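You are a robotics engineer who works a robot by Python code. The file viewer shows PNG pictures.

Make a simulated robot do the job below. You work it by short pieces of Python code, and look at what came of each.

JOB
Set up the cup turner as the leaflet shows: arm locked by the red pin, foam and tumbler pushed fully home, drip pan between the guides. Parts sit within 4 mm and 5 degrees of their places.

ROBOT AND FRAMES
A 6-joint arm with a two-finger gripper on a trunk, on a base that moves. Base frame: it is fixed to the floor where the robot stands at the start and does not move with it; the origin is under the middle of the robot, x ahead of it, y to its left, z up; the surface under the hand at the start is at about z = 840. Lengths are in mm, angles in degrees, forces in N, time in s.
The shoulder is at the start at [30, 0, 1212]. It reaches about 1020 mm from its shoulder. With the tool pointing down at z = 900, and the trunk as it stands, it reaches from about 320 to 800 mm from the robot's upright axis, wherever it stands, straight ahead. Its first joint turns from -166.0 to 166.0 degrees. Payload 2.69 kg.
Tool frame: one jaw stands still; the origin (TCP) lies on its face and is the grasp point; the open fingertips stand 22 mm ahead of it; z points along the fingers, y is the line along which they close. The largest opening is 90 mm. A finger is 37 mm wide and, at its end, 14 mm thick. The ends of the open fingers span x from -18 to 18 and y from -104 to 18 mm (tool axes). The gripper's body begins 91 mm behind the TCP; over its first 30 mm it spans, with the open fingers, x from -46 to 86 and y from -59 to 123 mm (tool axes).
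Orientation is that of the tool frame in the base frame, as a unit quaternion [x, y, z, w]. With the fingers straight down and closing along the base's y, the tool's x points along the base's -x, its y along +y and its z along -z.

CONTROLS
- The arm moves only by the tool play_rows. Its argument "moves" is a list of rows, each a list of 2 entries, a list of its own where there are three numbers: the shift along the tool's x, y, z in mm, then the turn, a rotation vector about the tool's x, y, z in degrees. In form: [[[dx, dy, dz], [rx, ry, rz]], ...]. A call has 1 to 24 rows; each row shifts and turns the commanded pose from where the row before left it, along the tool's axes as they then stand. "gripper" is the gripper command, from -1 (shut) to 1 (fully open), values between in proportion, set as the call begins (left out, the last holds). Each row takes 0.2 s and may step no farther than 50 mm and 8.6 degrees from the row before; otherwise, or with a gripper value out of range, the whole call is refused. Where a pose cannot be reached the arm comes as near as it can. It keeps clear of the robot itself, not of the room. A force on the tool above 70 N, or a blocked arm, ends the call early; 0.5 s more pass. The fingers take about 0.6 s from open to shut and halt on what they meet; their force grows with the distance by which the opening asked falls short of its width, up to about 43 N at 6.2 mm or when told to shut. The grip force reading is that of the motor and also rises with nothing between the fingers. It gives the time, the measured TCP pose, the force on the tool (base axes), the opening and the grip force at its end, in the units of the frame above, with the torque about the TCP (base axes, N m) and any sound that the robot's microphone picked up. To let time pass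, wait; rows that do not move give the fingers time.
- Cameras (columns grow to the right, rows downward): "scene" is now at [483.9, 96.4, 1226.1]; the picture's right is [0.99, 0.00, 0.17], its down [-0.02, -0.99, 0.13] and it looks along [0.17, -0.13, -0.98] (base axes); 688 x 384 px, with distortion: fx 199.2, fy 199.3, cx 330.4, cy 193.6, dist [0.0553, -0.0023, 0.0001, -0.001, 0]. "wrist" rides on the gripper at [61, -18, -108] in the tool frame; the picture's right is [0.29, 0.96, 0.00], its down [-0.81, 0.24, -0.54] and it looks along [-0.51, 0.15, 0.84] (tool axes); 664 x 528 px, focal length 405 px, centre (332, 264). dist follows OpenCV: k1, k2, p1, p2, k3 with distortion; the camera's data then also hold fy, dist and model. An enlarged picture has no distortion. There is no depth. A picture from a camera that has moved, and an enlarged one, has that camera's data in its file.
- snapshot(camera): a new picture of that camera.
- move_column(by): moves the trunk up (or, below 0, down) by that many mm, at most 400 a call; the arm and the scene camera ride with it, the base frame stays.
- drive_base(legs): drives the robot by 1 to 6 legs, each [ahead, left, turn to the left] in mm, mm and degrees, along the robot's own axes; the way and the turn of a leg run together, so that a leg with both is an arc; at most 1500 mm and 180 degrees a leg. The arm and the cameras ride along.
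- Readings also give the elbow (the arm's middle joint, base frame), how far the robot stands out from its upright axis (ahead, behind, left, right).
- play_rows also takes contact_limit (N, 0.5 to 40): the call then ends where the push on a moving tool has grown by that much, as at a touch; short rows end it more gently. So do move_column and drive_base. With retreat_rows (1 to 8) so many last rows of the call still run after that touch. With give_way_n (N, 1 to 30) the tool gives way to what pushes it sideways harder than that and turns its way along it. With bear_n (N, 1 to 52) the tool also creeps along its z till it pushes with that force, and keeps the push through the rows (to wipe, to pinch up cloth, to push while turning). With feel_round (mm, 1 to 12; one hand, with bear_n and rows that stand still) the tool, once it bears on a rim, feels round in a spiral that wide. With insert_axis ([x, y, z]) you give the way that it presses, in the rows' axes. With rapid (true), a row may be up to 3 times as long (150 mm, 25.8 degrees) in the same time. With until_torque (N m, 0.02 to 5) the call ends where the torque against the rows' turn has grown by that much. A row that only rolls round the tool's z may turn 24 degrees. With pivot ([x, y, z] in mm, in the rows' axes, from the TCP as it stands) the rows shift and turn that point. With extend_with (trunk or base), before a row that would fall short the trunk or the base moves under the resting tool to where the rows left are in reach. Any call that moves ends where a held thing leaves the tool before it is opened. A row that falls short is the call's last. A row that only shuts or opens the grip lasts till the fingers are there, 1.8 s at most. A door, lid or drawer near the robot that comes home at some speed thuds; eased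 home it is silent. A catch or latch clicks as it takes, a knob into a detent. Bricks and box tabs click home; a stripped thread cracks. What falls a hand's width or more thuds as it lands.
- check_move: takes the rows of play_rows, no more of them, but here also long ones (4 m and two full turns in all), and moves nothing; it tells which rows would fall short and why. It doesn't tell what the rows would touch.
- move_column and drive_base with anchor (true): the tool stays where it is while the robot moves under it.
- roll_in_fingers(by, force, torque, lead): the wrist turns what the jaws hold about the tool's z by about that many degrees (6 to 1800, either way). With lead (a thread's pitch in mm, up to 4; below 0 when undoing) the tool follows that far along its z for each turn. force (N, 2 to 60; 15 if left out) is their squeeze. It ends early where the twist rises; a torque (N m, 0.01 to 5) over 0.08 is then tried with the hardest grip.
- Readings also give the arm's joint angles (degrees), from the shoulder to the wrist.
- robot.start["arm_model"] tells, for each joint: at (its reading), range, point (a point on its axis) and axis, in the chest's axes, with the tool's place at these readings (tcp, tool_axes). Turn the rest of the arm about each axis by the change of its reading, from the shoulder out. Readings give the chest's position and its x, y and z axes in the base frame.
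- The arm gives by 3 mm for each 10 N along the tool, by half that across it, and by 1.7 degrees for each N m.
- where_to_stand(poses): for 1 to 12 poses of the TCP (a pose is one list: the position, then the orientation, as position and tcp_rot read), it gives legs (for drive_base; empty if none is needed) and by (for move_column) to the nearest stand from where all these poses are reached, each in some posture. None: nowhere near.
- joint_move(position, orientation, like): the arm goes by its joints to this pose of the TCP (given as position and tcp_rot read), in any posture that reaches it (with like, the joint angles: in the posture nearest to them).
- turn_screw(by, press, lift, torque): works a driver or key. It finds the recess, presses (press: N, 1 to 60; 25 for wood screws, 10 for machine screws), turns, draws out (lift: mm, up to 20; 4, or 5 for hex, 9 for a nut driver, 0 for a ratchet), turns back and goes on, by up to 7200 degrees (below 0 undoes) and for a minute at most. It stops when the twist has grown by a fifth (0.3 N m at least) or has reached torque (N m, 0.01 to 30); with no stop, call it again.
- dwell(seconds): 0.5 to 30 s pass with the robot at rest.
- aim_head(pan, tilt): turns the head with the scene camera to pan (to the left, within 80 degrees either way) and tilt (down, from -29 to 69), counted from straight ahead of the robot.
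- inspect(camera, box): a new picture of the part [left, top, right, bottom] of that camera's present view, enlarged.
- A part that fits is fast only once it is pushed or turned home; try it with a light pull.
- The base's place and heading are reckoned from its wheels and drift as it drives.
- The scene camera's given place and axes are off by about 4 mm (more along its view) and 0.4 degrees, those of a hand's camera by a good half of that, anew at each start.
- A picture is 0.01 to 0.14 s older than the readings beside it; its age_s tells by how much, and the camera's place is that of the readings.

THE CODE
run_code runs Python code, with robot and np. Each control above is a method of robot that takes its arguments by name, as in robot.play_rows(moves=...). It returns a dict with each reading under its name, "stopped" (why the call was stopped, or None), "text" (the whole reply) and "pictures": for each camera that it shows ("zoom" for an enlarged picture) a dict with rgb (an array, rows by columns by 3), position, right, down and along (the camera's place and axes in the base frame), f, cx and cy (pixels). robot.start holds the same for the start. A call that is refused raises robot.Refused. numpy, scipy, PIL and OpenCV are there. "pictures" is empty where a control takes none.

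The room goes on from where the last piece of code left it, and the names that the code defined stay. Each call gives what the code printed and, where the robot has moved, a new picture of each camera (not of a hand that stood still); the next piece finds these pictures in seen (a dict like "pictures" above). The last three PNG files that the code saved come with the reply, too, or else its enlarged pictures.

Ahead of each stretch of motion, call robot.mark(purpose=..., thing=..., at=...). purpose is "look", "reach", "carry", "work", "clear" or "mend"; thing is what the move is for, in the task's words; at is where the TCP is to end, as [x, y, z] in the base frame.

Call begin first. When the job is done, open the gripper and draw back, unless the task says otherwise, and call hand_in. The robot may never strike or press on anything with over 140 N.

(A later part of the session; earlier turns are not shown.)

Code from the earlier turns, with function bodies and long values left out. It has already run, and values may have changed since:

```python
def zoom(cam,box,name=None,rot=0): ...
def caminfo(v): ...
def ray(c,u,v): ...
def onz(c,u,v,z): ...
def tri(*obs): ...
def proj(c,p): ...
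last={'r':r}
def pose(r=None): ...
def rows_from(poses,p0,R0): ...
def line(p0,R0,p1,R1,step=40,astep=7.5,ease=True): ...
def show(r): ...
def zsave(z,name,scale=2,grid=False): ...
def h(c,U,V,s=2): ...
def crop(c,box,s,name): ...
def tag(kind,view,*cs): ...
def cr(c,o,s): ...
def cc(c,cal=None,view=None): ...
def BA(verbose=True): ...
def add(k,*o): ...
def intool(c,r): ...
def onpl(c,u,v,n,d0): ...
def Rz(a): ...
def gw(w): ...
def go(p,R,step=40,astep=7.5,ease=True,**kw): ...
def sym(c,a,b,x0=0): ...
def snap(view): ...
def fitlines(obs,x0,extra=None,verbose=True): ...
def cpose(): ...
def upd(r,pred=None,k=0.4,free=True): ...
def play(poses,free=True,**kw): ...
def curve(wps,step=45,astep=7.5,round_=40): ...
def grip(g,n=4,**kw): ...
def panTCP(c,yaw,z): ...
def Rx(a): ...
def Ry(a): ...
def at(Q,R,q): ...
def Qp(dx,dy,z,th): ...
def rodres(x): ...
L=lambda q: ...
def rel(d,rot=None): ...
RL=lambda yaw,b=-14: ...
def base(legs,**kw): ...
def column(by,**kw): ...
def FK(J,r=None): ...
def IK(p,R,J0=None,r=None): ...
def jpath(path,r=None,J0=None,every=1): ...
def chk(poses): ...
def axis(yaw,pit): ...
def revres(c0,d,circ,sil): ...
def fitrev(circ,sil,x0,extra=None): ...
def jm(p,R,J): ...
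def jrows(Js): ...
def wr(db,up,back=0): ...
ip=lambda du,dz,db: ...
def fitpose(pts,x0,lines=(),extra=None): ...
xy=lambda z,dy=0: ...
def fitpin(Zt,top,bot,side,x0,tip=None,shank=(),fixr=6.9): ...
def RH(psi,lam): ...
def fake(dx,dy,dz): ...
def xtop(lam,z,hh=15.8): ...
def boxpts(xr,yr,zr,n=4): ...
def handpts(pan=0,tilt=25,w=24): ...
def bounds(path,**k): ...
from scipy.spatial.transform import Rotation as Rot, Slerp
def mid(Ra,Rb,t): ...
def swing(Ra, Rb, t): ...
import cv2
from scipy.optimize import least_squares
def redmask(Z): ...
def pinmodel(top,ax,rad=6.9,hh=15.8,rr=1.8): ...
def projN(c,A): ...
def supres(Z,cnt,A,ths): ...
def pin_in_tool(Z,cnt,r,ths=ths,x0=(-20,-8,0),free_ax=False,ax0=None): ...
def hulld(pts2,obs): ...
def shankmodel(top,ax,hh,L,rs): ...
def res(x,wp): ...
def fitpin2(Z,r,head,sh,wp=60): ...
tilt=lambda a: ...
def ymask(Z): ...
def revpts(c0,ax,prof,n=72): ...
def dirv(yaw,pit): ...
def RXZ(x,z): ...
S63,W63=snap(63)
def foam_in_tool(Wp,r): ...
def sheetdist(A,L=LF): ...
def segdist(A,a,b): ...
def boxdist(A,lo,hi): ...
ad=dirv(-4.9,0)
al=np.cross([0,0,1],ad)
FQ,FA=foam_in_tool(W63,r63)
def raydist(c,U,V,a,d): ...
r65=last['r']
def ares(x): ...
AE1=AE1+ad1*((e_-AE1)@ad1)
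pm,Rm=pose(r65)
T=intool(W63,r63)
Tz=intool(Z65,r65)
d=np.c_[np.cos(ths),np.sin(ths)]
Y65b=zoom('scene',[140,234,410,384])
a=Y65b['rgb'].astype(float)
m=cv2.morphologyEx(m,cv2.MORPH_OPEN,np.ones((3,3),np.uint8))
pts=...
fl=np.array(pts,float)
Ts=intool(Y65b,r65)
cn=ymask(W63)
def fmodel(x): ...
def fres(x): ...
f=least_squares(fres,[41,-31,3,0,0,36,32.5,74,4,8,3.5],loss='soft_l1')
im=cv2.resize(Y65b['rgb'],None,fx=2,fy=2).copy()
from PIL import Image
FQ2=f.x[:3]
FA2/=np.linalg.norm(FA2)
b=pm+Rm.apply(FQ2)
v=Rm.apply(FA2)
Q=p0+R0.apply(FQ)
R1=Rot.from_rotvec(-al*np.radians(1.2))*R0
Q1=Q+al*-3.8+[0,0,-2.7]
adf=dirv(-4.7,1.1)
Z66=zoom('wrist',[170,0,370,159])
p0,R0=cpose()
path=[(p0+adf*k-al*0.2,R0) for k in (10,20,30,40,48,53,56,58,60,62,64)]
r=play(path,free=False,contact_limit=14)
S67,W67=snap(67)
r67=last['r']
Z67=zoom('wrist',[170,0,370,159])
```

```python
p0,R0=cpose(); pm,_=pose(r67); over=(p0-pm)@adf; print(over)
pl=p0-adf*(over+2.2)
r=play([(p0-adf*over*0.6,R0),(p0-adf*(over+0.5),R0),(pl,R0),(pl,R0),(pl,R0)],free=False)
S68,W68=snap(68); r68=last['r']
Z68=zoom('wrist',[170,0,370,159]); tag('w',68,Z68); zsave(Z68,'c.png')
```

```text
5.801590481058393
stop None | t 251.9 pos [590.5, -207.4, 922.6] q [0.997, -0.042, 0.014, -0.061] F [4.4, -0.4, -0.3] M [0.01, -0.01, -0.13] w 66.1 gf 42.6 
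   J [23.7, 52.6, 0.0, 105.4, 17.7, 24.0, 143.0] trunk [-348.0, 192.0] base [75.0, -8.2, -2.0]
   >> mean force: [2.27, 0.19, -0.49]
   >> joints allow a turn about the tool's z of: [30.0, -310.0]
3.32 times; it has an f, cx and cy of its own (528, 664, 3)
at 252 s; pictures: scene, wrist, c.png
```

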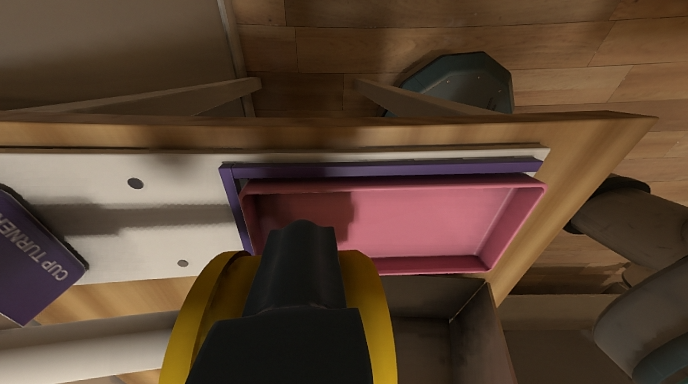

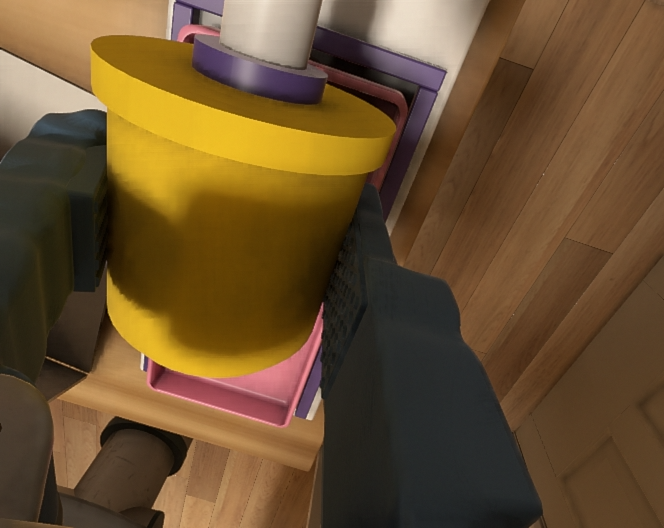

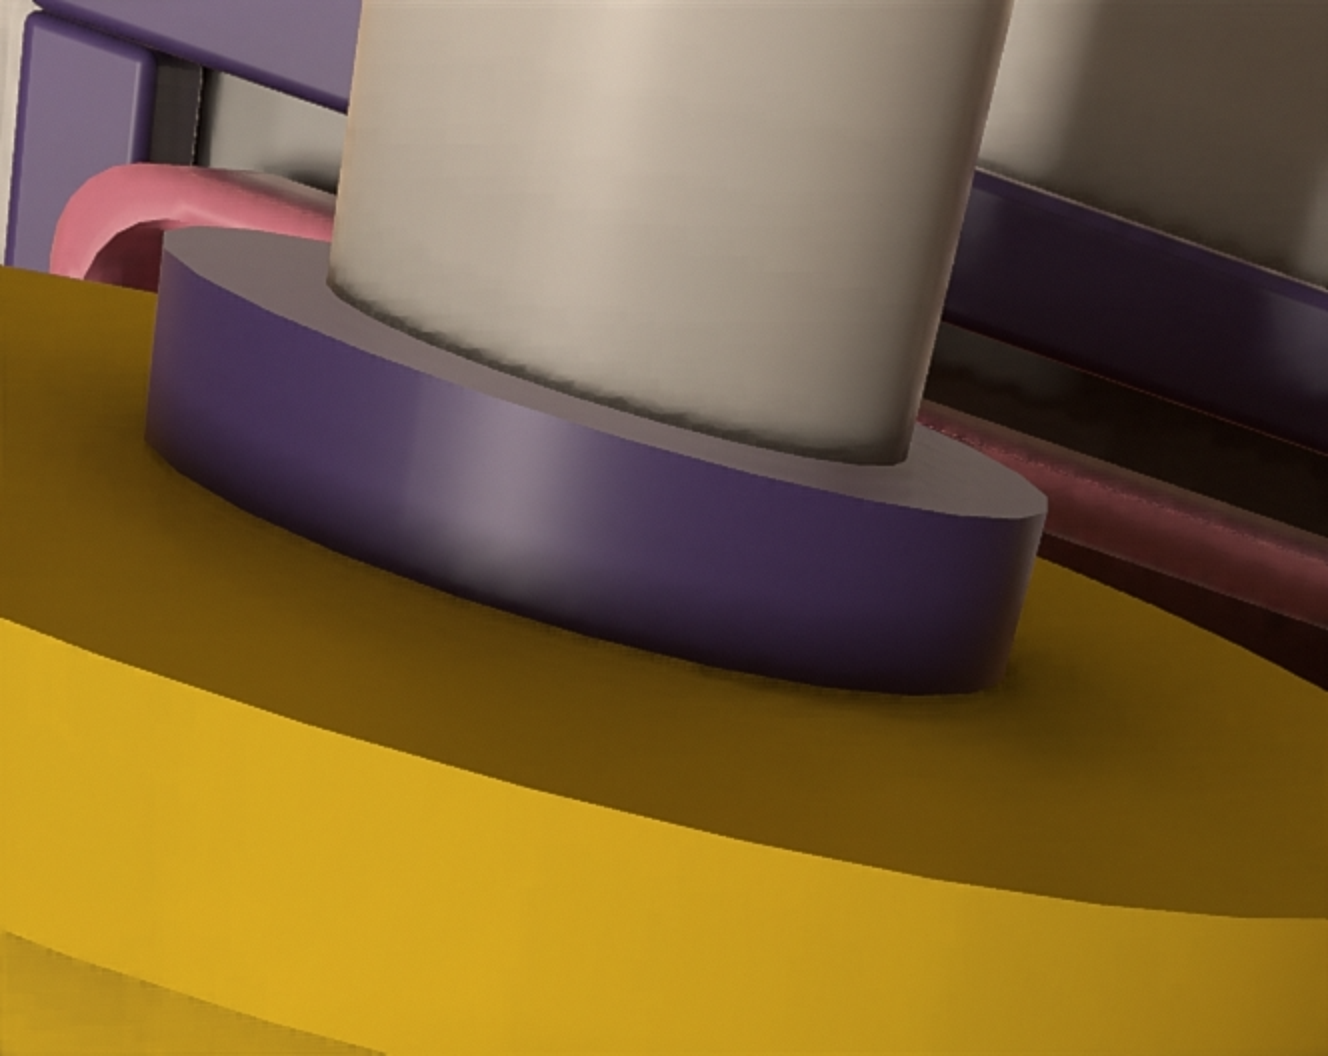

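```python
robot.mark(purpose='clear',thing='foam',at=[560,-222,1005])
p0,R0=cpose(); pn=p0+adf*3.0
r=play([(pn,R0)],free=False)
pm,Rm=pose(r); FOAM=pm+Rm.apply(FQ); print('flange face',FOAM); rFoam=r
yv=R0.apply([0,1,0]); zv=R0.apply([0,0,1])
r=play([(pn,R0),(pn+yv*1,R0),(pn+yv*4-zv*6,R0),(pn+yv*5-zv*25,R0),(pn+yv*6-zv*55-adf*8,R0),(pn+yv*8-zv*85-adf*30,R0)],free=False,gripper=gw(82))
S69,W69=snap(69); r69=last['r']; zsave(S69,'a.png'); zsave(W69,'b.png')
am=robot.start['arm_model']; print([j['range'] for j in am['joints']] if 'joints' in am else am)
```

```text
stop None | t 252.4 pos [592.5, -207.7, 922.8] q [0.997, -0.041, 0.013, -0.063] F [-1.2, -0.1, -0.2] M [0.01, -0.04, -0.03] w 66.1 gf 42.7 
   J [23.7, 52.8, 0.0, 105.0, 17.7, 24.3, 142.9] trunk [-348.0, 192.0] base [74.8, -8.2, -2.0]
   >> joints allow a turn about the tool's z of: [30.0, -310.0]
flange face [ 636.23 -180.54  924.12]
stop None | t 254.7 pos [557.7, -225.0, 1006.6] q [0.997, -0.04, 0.015, -0.062] F [0.0, -0.2, 0.5] M [-0.01, 0.02, -0.01] w 82.0 gf 0.1 
   J [27.1, 41.0, 0.0, 111.7, 14.7, 29.6, 142.9] trunk [-348.0, 192.0] base [74.8, -8.2, -2.0]
   >> joints allow a turn about the tool's z of: [30.0, -310.0]
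{'at': [0.89, 11.57, 0.0, 117.72, -0.01, 50.63, -0.89], 'range': [[-164.0, 164.0], [-84.0, 118.0], [0.0, 0.0], [2.0, 147.0], [-164.0, 164.0], [-115.0, 115.0], [-172.0, 172.0]], 'point': [[27.6, 0.1, -172.4], [27.2, 0.1, 0.7], [51.3, -0.3, 120.0], [146.4, -1.8, 390.4], [264.2, -3.6, 345.4], [461.6, -6.7, 184.6], [461.9, -6.7, 114.6]], 'axis': [[0.0023, 0.0, -1.0], [0.0155, 0.9999, 0.0], [0.0, 0.0, 0.0], [0.0155, 0.9999, 0.0], [0.7752, -0.012, -0.6316], [0.0154, 0.9999, -0.0001], [0.0036, -0.0001, -1.0]], 'slides': [False, False, False, False, False, False, False], 'tcp': [462.5, -6.7, -53.4], 'tool_axes': [[-1.0, -0.0001, -0.0036], [-0.0001, 1.0, -0.0001], [0.0036, -0.0001, -1.0]]}
at 255 s; pictures: scene, wrist, a.png, b.png
```

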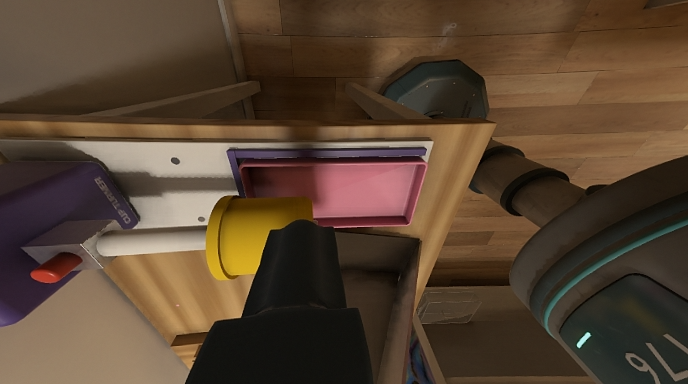

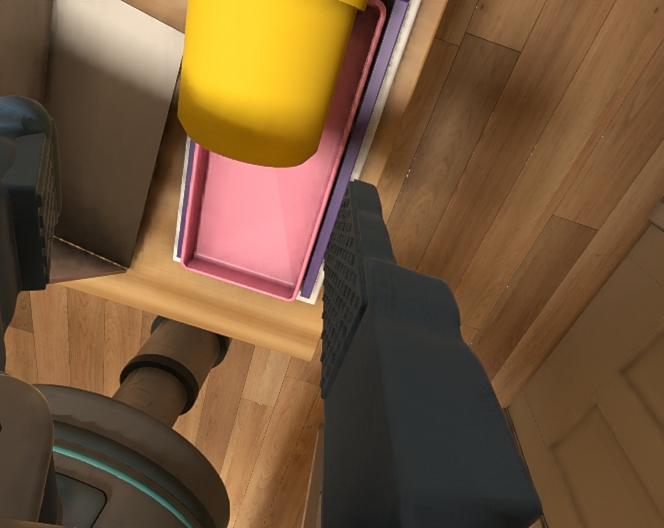

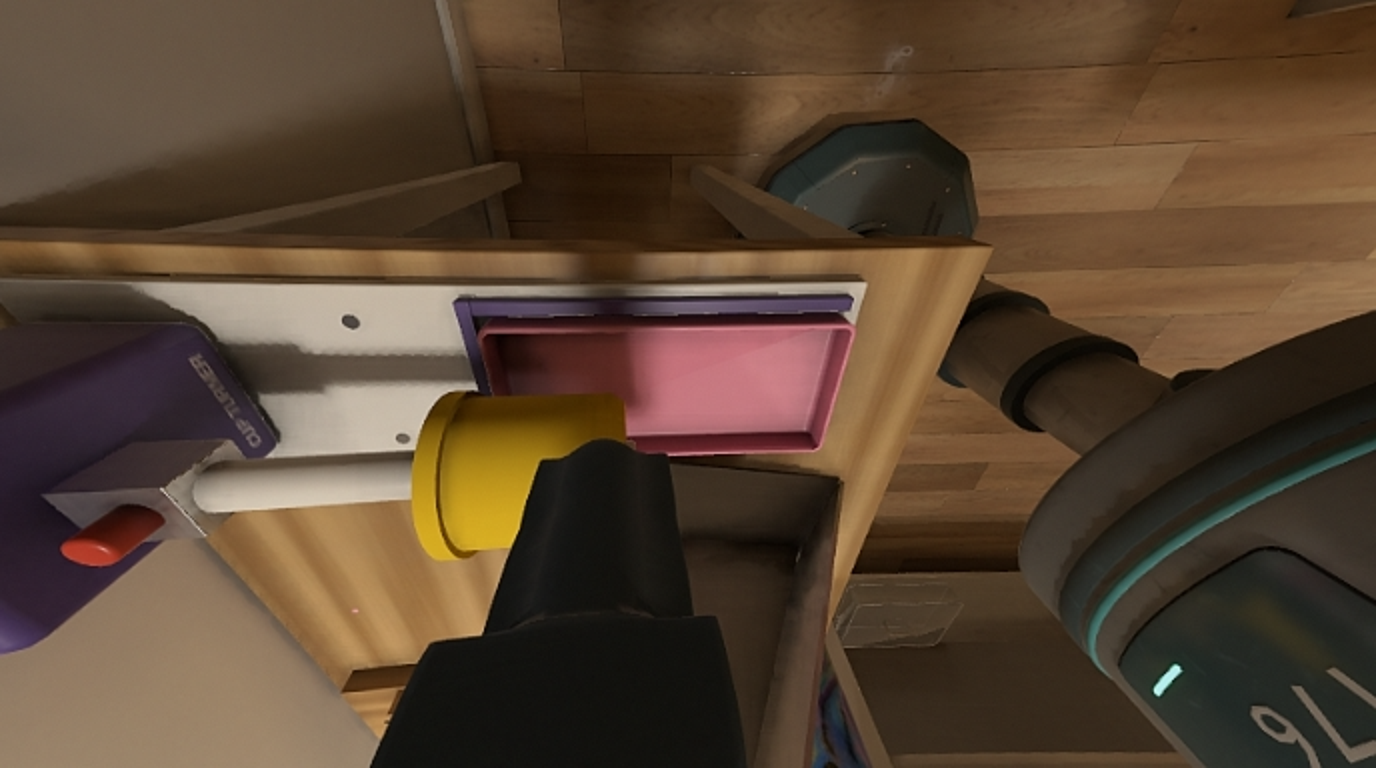

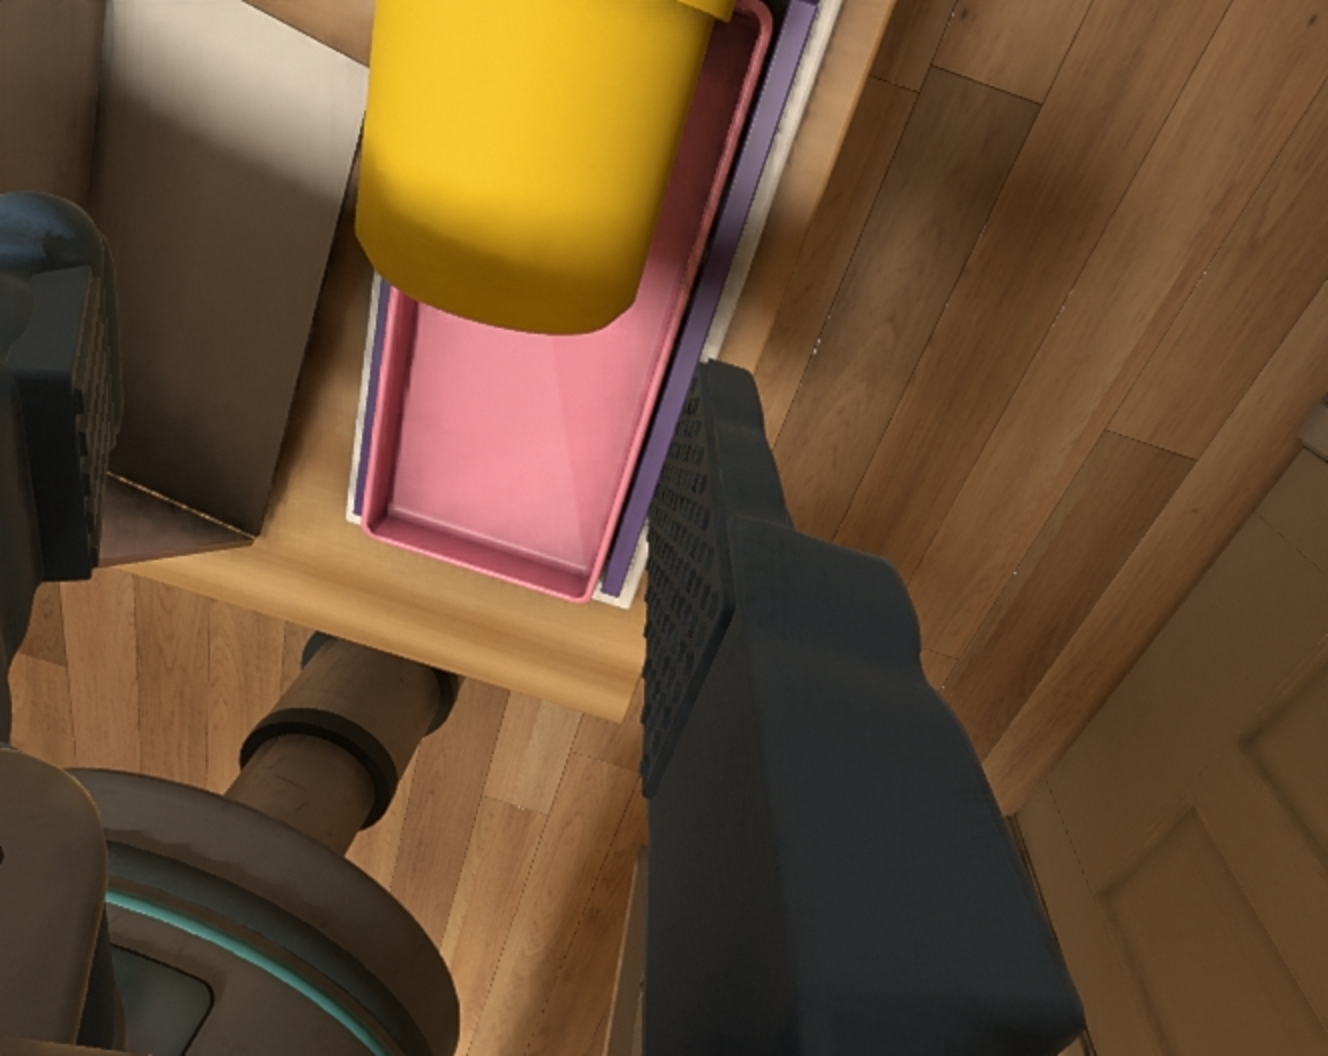

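```python
TB=np.array([426,180,948.])
def RC(psi,pit=0): return RXZ([0,0,-1],dirv(psi,0))
def RP(b): return RXZ(adf,np.array([0,0,-1])+al*np.tan(np.radians(b)))
TQ=np.array([0,-37,3.]); 
mouthT=FOAM-adf*8
for dx,dy,dz in [(-200,0,0),(-200,0,-120),(-250,0,-120),(-300,0,-120),(-250,-60,-120),(-250,-60,0),(-300,-60,0),(-200,-80,-120)]:
    rf=fake(dx,dy,dz); s=f'{dx} {dy} {dz}: '
    for psi in (-35,-15):
        p,R=at(TB,RC(psi),TQ); J,e=IK(p,R,[-40,60,0,100,-110,80,160],rf); s+=f' psi{psi} {np.round(J[[0,1,3,4,5,6]])} {e:.0f}|'
    for back in (195,110):
        p,R=at(mouthT-adf*back,RP(8),TQ); J,e=IK(p,R,[25,50,0,100,15,30,145],rf); s+=f' pl {np.round(J[[0,1,3,4,5,6]])} {e:.0f}|'
    print(s)
```

```text
-200 0 0:  psi-35 [-48.  80.  93. -99.  89. 172.] 0| psi-15 [ -46.   78.  107. -121.   92.  184.] 0| pl [ 22.  56.  97.  16.  29. 147.] 0| pl [ 19.  63.  78.  12.  40. 154.] 0|
-200 0 -120:  psi-35 [-48.  63. 105. -98.  88. 168.] 0| psi-15 [ -46.   61.  119. -121.   90.  180.] 0| pl [ 22.  43. 100.  12.  39. 151.] 0| pl [ 19.  51.  81.  11.  49. 157.] 0|
-250 0 -120:  psi-35 [ -44.   65.   98. -102.   86.  163.] 0| psi-15 [ -42.   62.  113. -125.   87.  176.] 0| pl [ 20.  48.  90.  11.  44. 155.] 0| pl [ 18.  57.  68.  10.  55. 160.] 0|
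-300 0 -120:  psi-35 [ -41.   67.   90. -105.   84.  158.] 0| psi-15 [ -38.   63.  106. -128.   83.  171.] 0| pl [ 18.  53.  78.  10.  50. 158.] 0| pl [ 16.  66.  51.   9.  64. 163.] 0|
-250 -60 -120:  psi-35 [-49.  68.  89. -97.  87. 157.] 0| psi-15 [ -47.   63.  106. -119.   85.  170.] 0| pl [ 14.  46.  94.  12.  41. 159.] 0| pl [ 13.  55.  74.  10.  52. 164.] 0|
-250 -60 0:  psi-35 [-49.  83.  76. -98.  87. 160.] 0| psi-15 [ -47.   79.   94. -120.   87.  174.] 0| pl [ 14.  58.  91.  15.  32. 155.] 0| pl [ 13.  67.  70.  12.  44. 162.] 0|
-300 -60 0:  psi-35 [ -45.   86.   67. -100.   85.  154.] 0| psi-15 [ -43.   81.   87. -123.   83.  169.] 0| pl [ 13.  63.  80.  13.  38. 160.] 0| pl [ 12.  74.  54.  10.  53. 165.] 0|
-200 -80 -120:  psi-35 [-54.  67.  93. -93.  89. 159.] 0| psi-15 [ -53.   62.  109. -113.   87.  172.] 0| pl [ 14.  40. 106.  14.  35. 158.] 0| pl [ 12.  49.  87.  11.  45. 163.] 0|
at 255 s; pictures: none, as the robot has not moved
```

```python
robot.mark(purpose='reach',thing='tumbler',at=[447,210,948])
r=base([[-250,-50,0]])
def Jof(r): return np.array(r['joint angles'] if 'joint angles' in r else r['joint_angles'],float)
J0=Jof(r)
Rt=RC(-40); zt=Rt.apply([0,0,1])
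pt,_=at(TB,Rt,TQ+[0,-5,0]); ppre=pt-zt*110+[0,0,25]
J1,e=IK(ppre,Rt,[-50,80,0,80,-95,88,160]); print(J1.round(),e, IK(pt,Rt,J1))
H=handpts(pan=-5,tilt=25,w=90); HP=np.vstack(list(H.values()))
def tabdist(A):
    B=(A-[356,-235,0])@np.c_[ad,al,[0,0,1]]; return boxdist(B,[0,0,800],[515,595,838.4])
for t in np.linspace(0,1,11):
    o=FK(J0+(J1-J0)*t); p,R=o[0],o[1]; A=p+R.apply(HP)
    print(round(t,1),p.round(),R.apply([0,0,1]).round(2),'leaf',round(sheetdist(A)),'tab',round(tabdist(A)),'tumb',round(segdist(A,TB-[0,0,110],TB+[0,0,64])-37),'body',round(np.hypot(A[:,0]+180,A[:,1]+50).min()))
```

```text
stop None | t 256.9 pos [303.2, -269.4, 1007.6] q [0.997, -0.043, 0.014, -0.062] F [0.6, -0.8, -0.2] M [-0.04, 0.0, 0.02] w 82.0 gf 0.1 
   J [27.1, 41.0, 0.0, 111.8, 14.6, 29.6, 143.0] trunk [-348.0, 192.0] base [-177.8, -52.7, -2.2]
[-58.  82.   0.  75. -85.  92. 156.] 1.8927669503734638e-05 (array([-47.34,  84.86,   0.  ,  71.7 , -94.28,  88.22, 156.59]), np.float64(1.1635198649606745e-05))
0.0 [ 300. -270. 1007.] [ 0.04  0.12 -0.99] leaf 169 tab 155 tumb 321 body 466
0.1 [ 308. -214.  986.] [-0.13  0.1  -0.99] leaf 143 tab 125 tumb 273 body 452
0.2 [ 310. -167.  968.] [-0.27 -0.   -0.96] leaf 101 tab 107 tumb 235 body 424
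0.3 [ 312. -130.  954.] [-0.37 -0.17 -0.91] leaf 75 tab 94 tumb 168 body 404
0.4 [320. -97. 945.] [-0.38 -0.38 -0.84] leaf 17 tab 84 tumb 108 body 397
0.5 [334. -62. 940.] [-0.31 -0.59 -0.75] leaf 5 tab 76 tumb 65 body 405
0.6 [353. -20. 941.] [-0.15 -0.76 -0.63] leaf 8 tab 73 tumb -5 body 425
0.7 [373.  36. 945.] [ 0.07 -0.87 -0.49] leaf 21 tab 79 tumb -32 body 452
0.8 [387. 106. 952.] [ 0.32 -0.89 -0.34] leaf 47 tab 75 tumb -28 body 480
0.9 [387. 191. 962.] [ 0.56 -0.81 -0.17] leaf 90 tab 86 tumb -25 body 504
1.0 [366. 285. 973.] [ 0.77 -0.64 -0.  ] leaf 136 tab 103 tumb 62 body 520
at 257 s; pictures: scene, wrist
```

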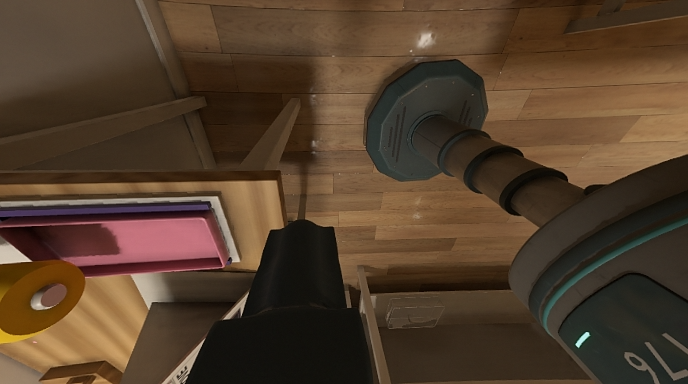

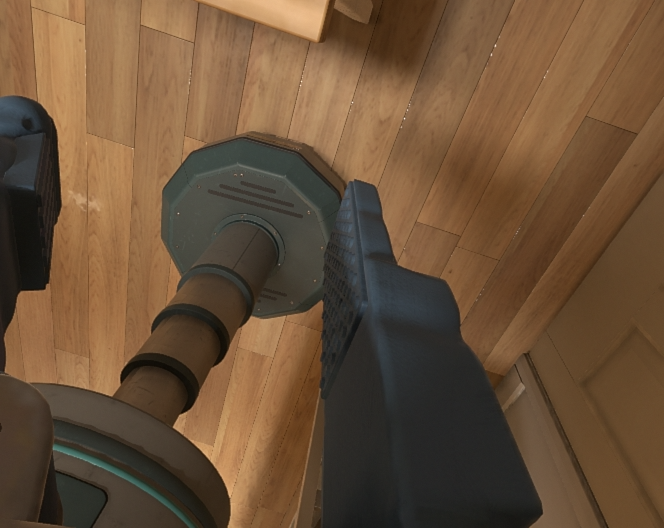

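```python
def jcurve(Ja,Jb,bow,n=200,skew=1.0):
    ts=np.linspace(0,1,n+1); return [Ja+(Jb-Ja)*t+np.array(bow)*np.sin(np.pi*t**skew) for t in ts]
def resample(PR,step=44,astep=7.8):
    cum=[0]
    for (pa,Ra),(pb,Rb) in zip(PR[:-1],PR[1:]): cum.append(cum[-1]+max(np.linalg.norm(pb-pa)/step,np.degrees((Ra.inv()*Rb).magnitude())/astep))
    cum=np.array(cum); n=int(np.ceil(cum[-1]))+1
    w=np.ones(n); w[0]=w[-1]=0.5; s=np.cumsum(w)/w.sum()*cum[-1]
    out=[]
    for v in s:
        k=min(np.searchsorted(cum,v),len(cum)-1); t=np.clip((v-cum[k-1])/(cum[k]-cum[k-1]),0,1)
        out.append((PR[k-1][0]+(PR[k][0]-PR[k-1][0])*t,mid(PR[k-1][1],PR[k][1],t)))
    return out
def fkpath(Js,start,end):
    PR=[FK(J)[:2] for J in Js]; n=len(PR)-1
    d0=start[0]-PR[0][0]; d1=end[0]-PR[-1][0]; e0=(start[1]*PR[0][1].inv()).as_rotvec(); e1=(end[1]*PR[-1][1].inv()).as_rotvec()
    return [(p+d0*(1-i/n)+d1*i/n,Rot.from_rotvec(e0*(1-i/n)+e1*i/n)*R) for i,(p,R) in enumerate(PR)]
ppre=pt-zt*150+[0,0,30]; J1,e=IK(ppre,Rt,J1); print(J1.round())
path=resample(fkpath(jcurve(J0,J1,[0,-6,0,19,0,0,0],skew=1.5),cpose(),(ppre,Rt)))
for i,(p,R) in enumerate(path):
    A=p+R.apply(HP)
    print(i,p.round(),'leaf',round(sheetdist(A)),'tab',round(tabdist(A)),'tumb',round(segdist(A,TB-[0,0,110],TB+[0,0,64])-37),'body',round(np.hypot(A[:,0]+178,A[:,1]+53).min()))
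jpath(path,every=4); print(len(path),chk(path[:24]))
```

```text
[-62.  81.   0.  74. -81.  94. 156.]
0 [ 305. -256. 1003.] leaf 160 tab 147 tumb 306 body 464
1 [ 303. -228.  994.] leaf 158 tab 134 tumb 284 body 457
2 [ 298. -203.  986.] leaf 143 tab 128 tumb 268 body 437
3 [ 289. -179.  979.] leaf 133 tab 125 tumb 257 body 416
4 [ 279. -159.  973.] leaf 123 tab 126 tumb 237 body 393
5 [ 267. -141.  968.] leaf 117 tab 131 tumb 212 body 372
6 [ 255. -126.  965.] leaf 121 tab 138 tumb 189 body 351
7 [ 243. -114.  964.] leaf 105 tab 137 tumb 170 body 333
8 [ 233. -104.  963.] leaf 89 tab 130 tumb 158 body 317
9 [225. -95. 963.] leaf 88 tab 123 tumb 152 body 304
10 [220. -88. 965.] leaf 92 tab 118 tumb 138 body 295
11 [217. -81. 967.] leaf 97 tab 113 tumb 110 body 291
12 [218. -73. 969.] leaf 100 tab 110 tumb 83 body 291
13 [223. -64. 972.] leaf 103 tab 107 tumb 65 body 295
14 [232. -52. 974.] leaf 105 tab 103 tumb 45 body 301
15 [244. -37. 975.] leaf 106 tab 100 tumb 21 body 313
16 [259. -17. 976.] leaf 106 tab 96 tumb 8 body 329
17 [276.   8. 976.] leaf 105 tab 93 tumb 9 body 349
18 [293.  39. 976.] leaf 106 tab 90 tumb 2 body 373
19 [310.  75. 975.] leaf 108 tab 87 tumb -16 body 397
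20 [324. 116. 974.] leaf 114 tab 86 tumb 2 body 421
21 [335. 159. 974.] leaf 123 tab 86 tumb 36 body 445
22 [341. 202. 974.] leaf 135 tab 89 tumb 22 body 468
23 [342. 245. 975.] leaf 150 tab 94 tumb 44 body 487
24 [339. 289. 977.] leaf 162 tab 116 tumb 79 body 505
25 [336. 311. 978.] leaf 169 tab 128 tumb 100 body 513
0 [ 305. -256. 1003.] [ 25.  42.   0. 111.  12.  31. 144.] 0.0
4 [ 279. -159.  973.] [ 11.  47.   0. 109.  -3.  42. 145.] 0.0
8 [ 233. -104.  963.] [ -3.  51.   0. 110. -18.  52. 147.] 0.0
12 [218. -73. 969.] [-18.  56.   0. 109. -34.  62. 149.] 0.0
16 [259. -17. 976.] [-32.  62.   0. 105. -49.  73. 151.] 0.0
20 [324. 116. 974.] [-47.  71.   0.  93. -66.  84. 153.] 0.0
24 [339. 289. 977.] [-60.  80.   0.  76. -79.  93. 155.] 0.0
25 [336. 311. 978.] [-62.  81.   0.  74. -81.  94. 156.] 0.0
every row is in reach
26 True
at 257 s; pictures: scene, wrist
```

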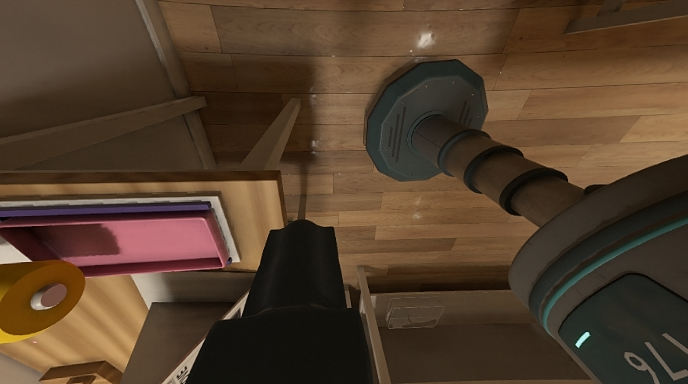

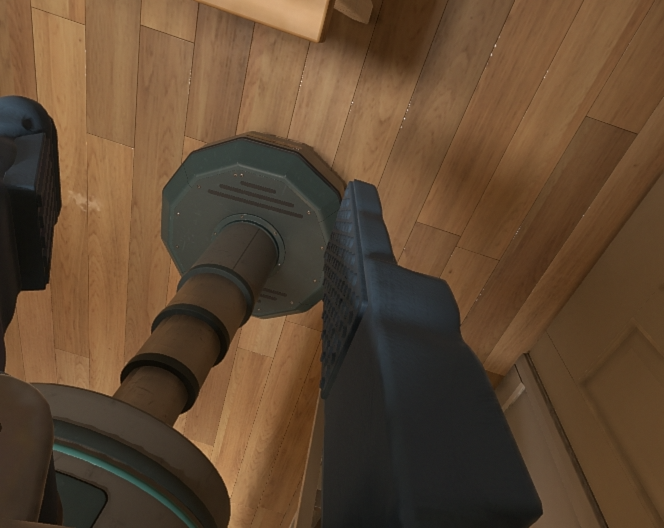

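```python
H=handpts(pan=-5,tilt=25,w=90); H['head']=boxpts((-52,45),(47,118),(-190,-65),7); H['body']=boxpts((-47,47),(-65,50),(-290,-91),6); HP=np.vstack(list(H.values()))
PR0=fkpath(jcurve(J0,J1,np.zeros(7),n=60),cpose(),(ppre,Rt)); p0,R0=cpose()
def mk(bx,bz,sk):
    return resample([(p0+(ppre-p0)*t+np.array([bx,0,bz])*np.sin(np.pi*t**sk),PR0[i][1]) for i,t in enumerate(np.linspace(0,1,61))],astep=8.2)
for bx,bz,sk in [(-60,0,1.5),(-80,0,1.5),(-80,30,1.5),(-100,0,1.5),(-100,20,1.2),(-60,80,1.5),(-110,20,1.2)]:
    path=mk(bx,bz,sk); As=[p+R.apply(HP) for p,R in path]; J=J0; Jm=[]
    for p,R in path: J,e=IK(p,R,J); Jm.append(J)
    print(bx,bz,sk,len(path),'leaf',round(min(sheetdist(A) for A in As)),'tab',round(min(tabdist(A) for A in As)),'tumb',round(min(segdist(A,TB-[0,0,110],TB+[0,0,64]) for A in As)-37),'body',round(min(np.hypot(A[:,0]+178,A[:,1]+53).min() for A in As)),'J7max',np.max(Jm,0)[6].round())
```

```text
-60 0 1.5 23 leaf 78 tab 118 tumb -4 body 346 J7max 157.0
-80 0 1.5 23 leaf 89 tab 122 tumb 10 body 328 J7max 158.0
-80 30 1.5 23 leaf 99 tab 128 tumb 21 body 328 J7max 157.0
-100 0 1.5 23 leaf 100 tab 125 tumb 25 body 310 J7max 160.0
-100 20 1.2 23 leaf 122 tab 127 tumb 36 body 303 J7max 159.0
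-60 80 1.5 23 leaf 104 tab 128 tumb 27 body 346 J7max 156.0
-110 20 1.2 23 leaf 130 tab 128 tumb 46 body 294 J7max 159.0
at 257 s; pictures: none, as the robot has not moved
```

```python
path=mk(-112,45,1.15); As=[p+R.apply(HP) for p,R in path]
print(len(path),round(min(segdist(A,TB-[0,0,110],TB+[0,0,64]) for A in As)-37))
if chk(path): r=play(path,gripper=1)
S70,W70=snap(70); r70=last['r']; zsave(S70,'a.png'); zsave(W70,'b.png')
```

```text
23 53
every row is in reach
stop None | t 262.7 pos [337.7, 311.2, 976.2] q [0.242, 0.665, -0.24, 0.665] F [-0.8, 0.3, -0.4] M [0.0, 0.01, -0.04] w 89.8 gf 0.1 
   J [-61.7, 80.7, 0.0, 75.4, -81.1, 93.9, 156.7] trunk [-348.0, 192.0] base [-177.6, -52.7, -2.2]
   >> joints allow a turn about the tool's z of: [10.0, -320.0]
at 263 s; pictures: scene, wrist, a.png, b.png
```

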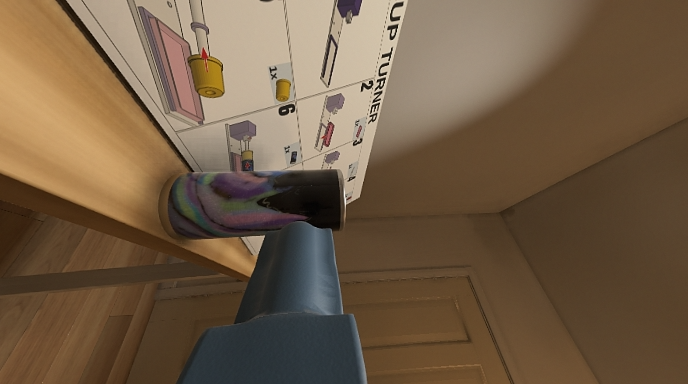

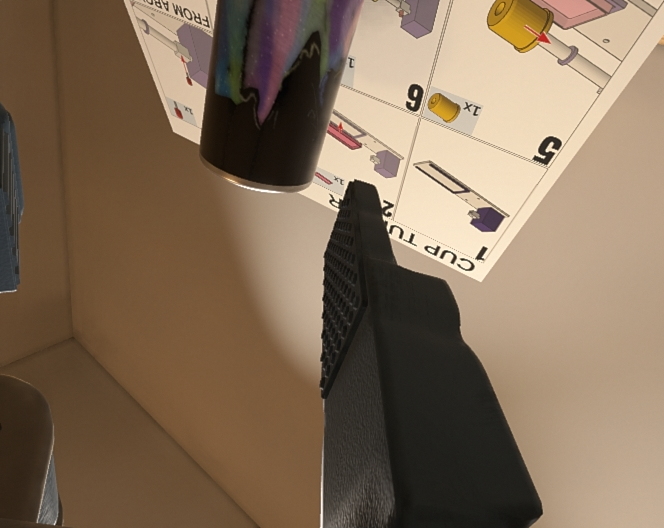

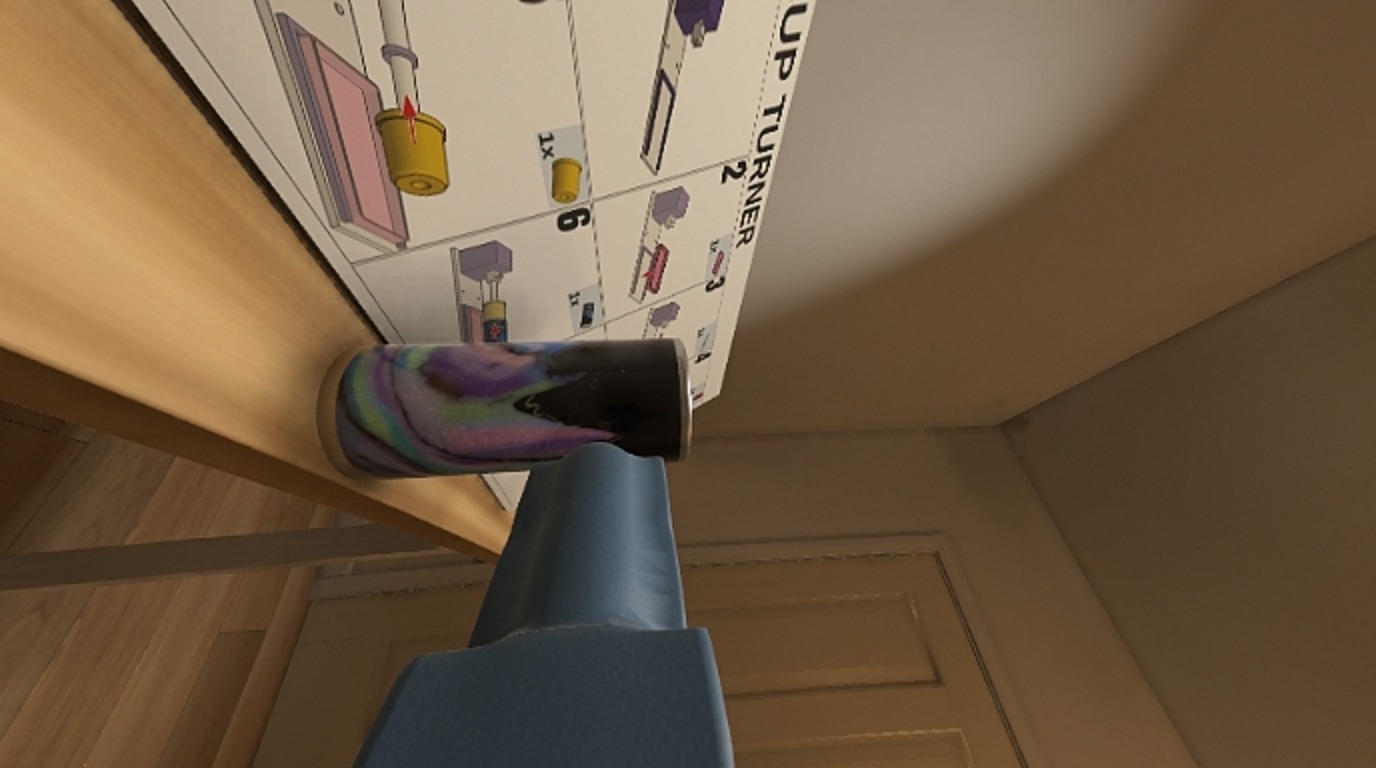

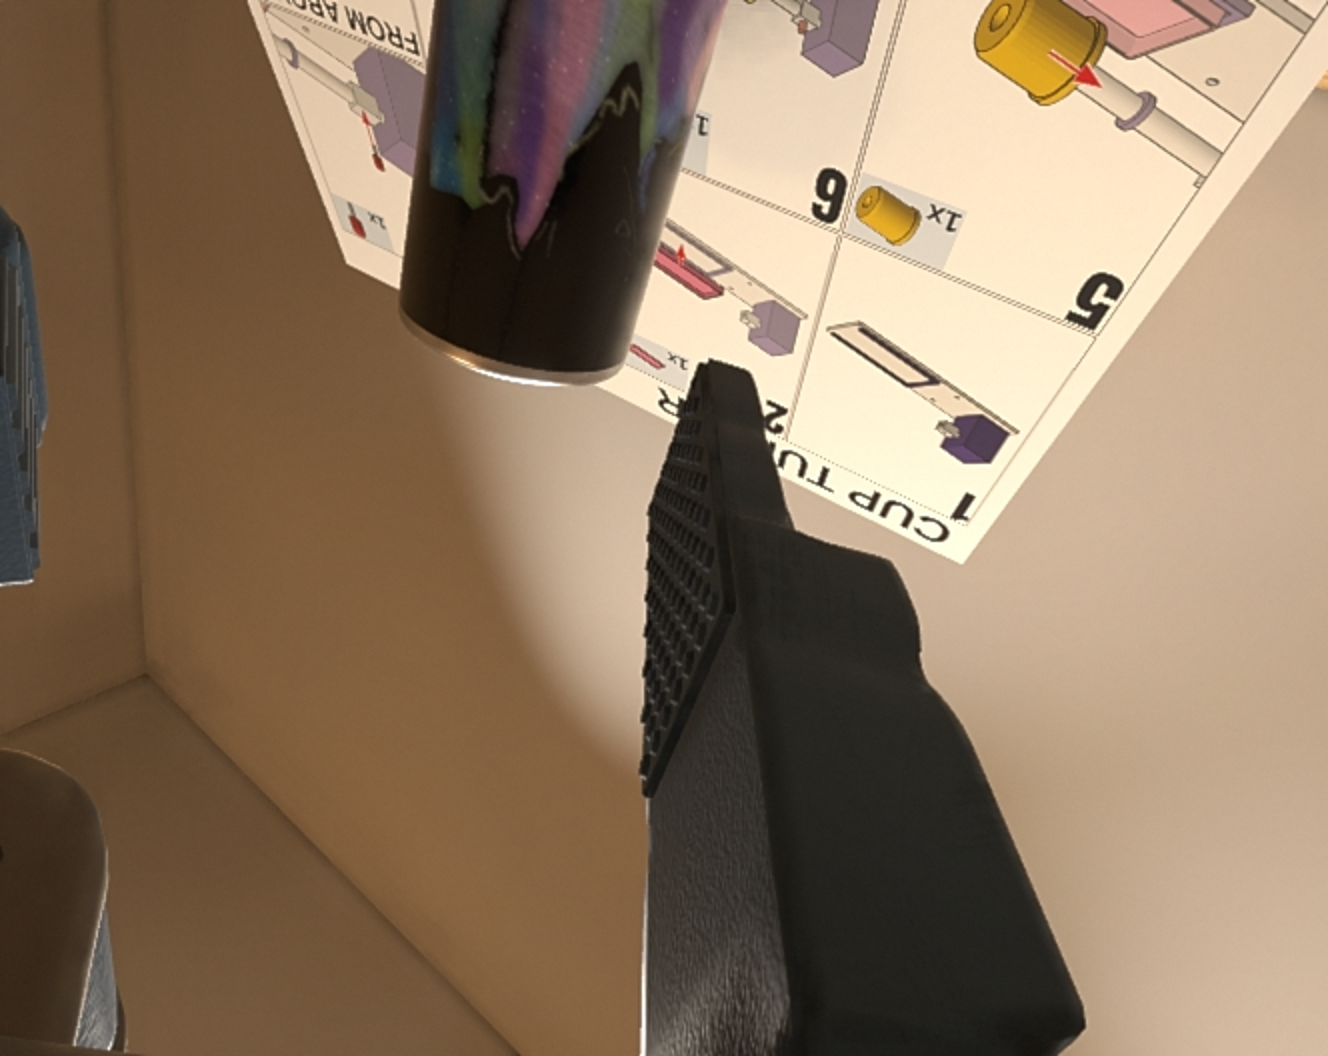

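```python
Y70=zoom('scene',[140,140,370,268]); tag('s',70,Y70); zsave(Y70,'a.png')
cw,cs=cc(W70),cc(S70)
sW=[(435,2),(417,160),(400,300),(728,2),(680,172),(625,368)]; sS=[(385,344),(530,341),(675,339),(385,477),(520,470),(675,461)]
f=least_squares(lambda x:[raydist(c,U,V,np.array([x[0],x[1],930]),np.array([x[3],x[4],1]))-x[2] for c,L in ((cw,sW),(cs,sS)) for U,V in L]+[x[3]*30,x[4]*30],[426,180,37,0,0]); print(f.x.round(3).tolist(),f.fun.round(1))
TBx=f.x
for z in (838.4,842,1010,1012,1015):
    A=revpts(np.array([f.x[0],f.x[1],z]),[0,0.001,1],[(0,f.x[2])]); uv=np.array([proj(cs,a) for a in A])*2; uw=projN(cw,A)*2
    print(z,'scene umin,umax',uv[:,0].min().round(1),uv[:,0].max().round(1),'wrist vmax',uw[:,1].max().round(1))
print('leaf TR',tri(h(W70,345,264),h(S70,720,396)),'TL',onz(cw,962/2,564/2,1102),'BR',onz(cs,505/2,511/2,841),'edge',onz(cs,130/2,0,841),onz(cs,385/2,338/2,841))
```

```text
3.01 times; it has an f, cx and cy of its own (382, 688, 3)
[426.604, 185.007, 36.201, -0.006, 0.003] [ 0.3 -0.1 -0.2 -0.2 -0.   0.3  0.2  0.3 -0.6 -0.1  0.3 -0.3 -0.2  0.1]
838.4 scene umin,umax 309.9 403.0 wrist vmax -345.7
842 scene umin,umax 318.9 409.1 wrist vmax -325.5
1010 scene umin,umax 669.0 683.1 wrist vmax 377.8
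1012 scene umin,umax 671.9 687.0 wrist vmax 384.0
1015 scene umin,umax 676.3 692.8 wrist vmax 393.1
leaf TR (array([ 559.73, -114.5 , 1113.88]), [1.0, 1.0]) TL [ 644.66  309.13 1102.  ] BR [407.94 -65.66 841.  ] edge [504.33 323.97 841.  ] [472.08 188.01 841.  ]
at 263 s; pictures: a.png
```

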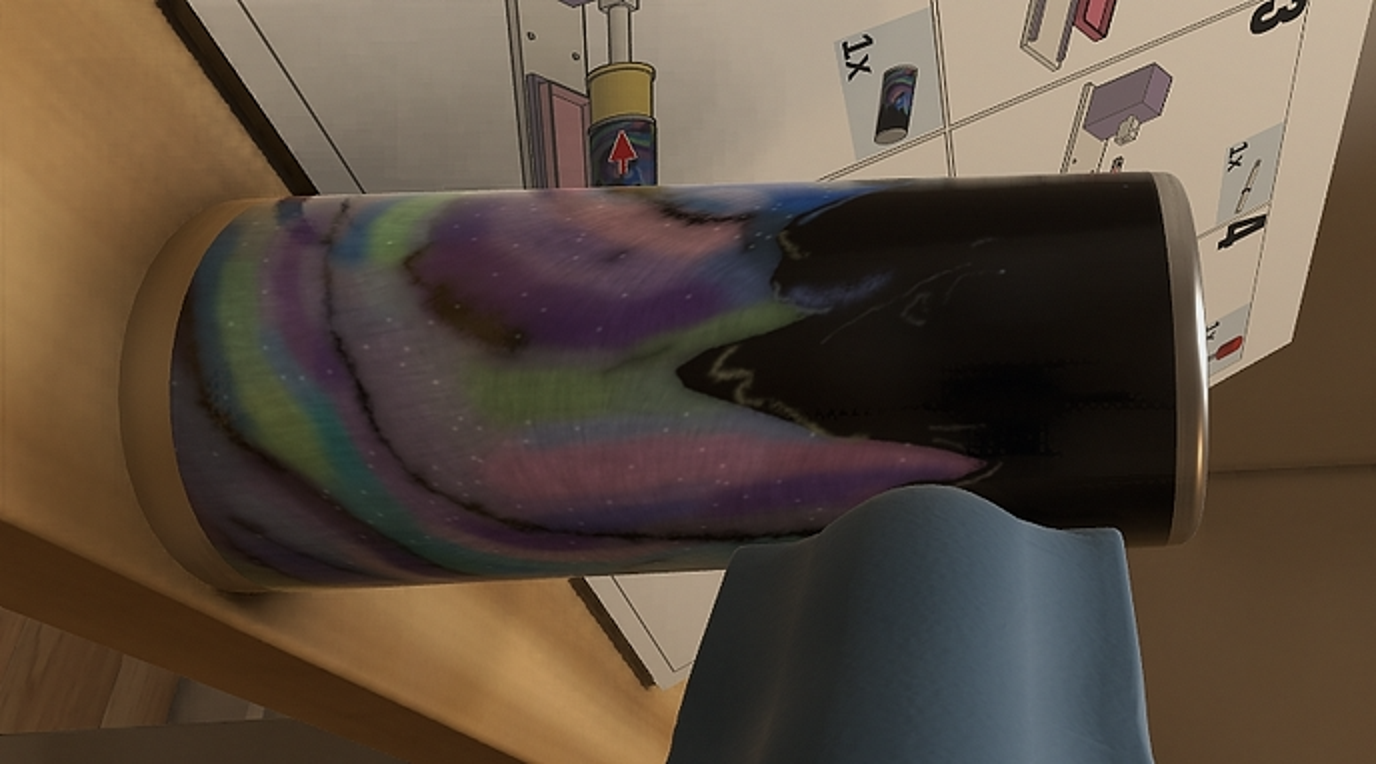

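```python
TB=np.array([426.6,185.0,944.]); pm,Rm=pose(r70); p0,R0=cpose(); off=p0-pm; print(off)
zt=Rt.apply([0,0,1])
pa_,_=at(TB,Rt,[0,-42,3])
path=curve([(pa_-zt*90+[0,0,6],Rt,35),(pa_-zt*45,Rt,25)])
if chk(path): r=play(path)
S71,W71=snap(71); r71=last['r']; zsave(S71,'a.png'); zsave(W71,'b.png')
```

```text
[-0.29 -0.1   0.27]
every row is in reach
stop None | t 264.2 pos [414.8, 245.4, 943.9] q [0.242, 0.664, -0.24, 0.665] F [-0.5, -0.3, -0.1] M [0.02, 0.01, 0.01] w 89.8 gf 0.0 
   J [-52.0, 84.6, 0.0, 73.0, -90.0, 90.0, 157.8] trunk [-348.0, 192.0] base [-177.6, -52.7, -2.2]
   >> joints allow a turn about the tool's z of: [10.0, -330.0]
at 264 s; pictures: scene, wrist, a.png, b.png
```

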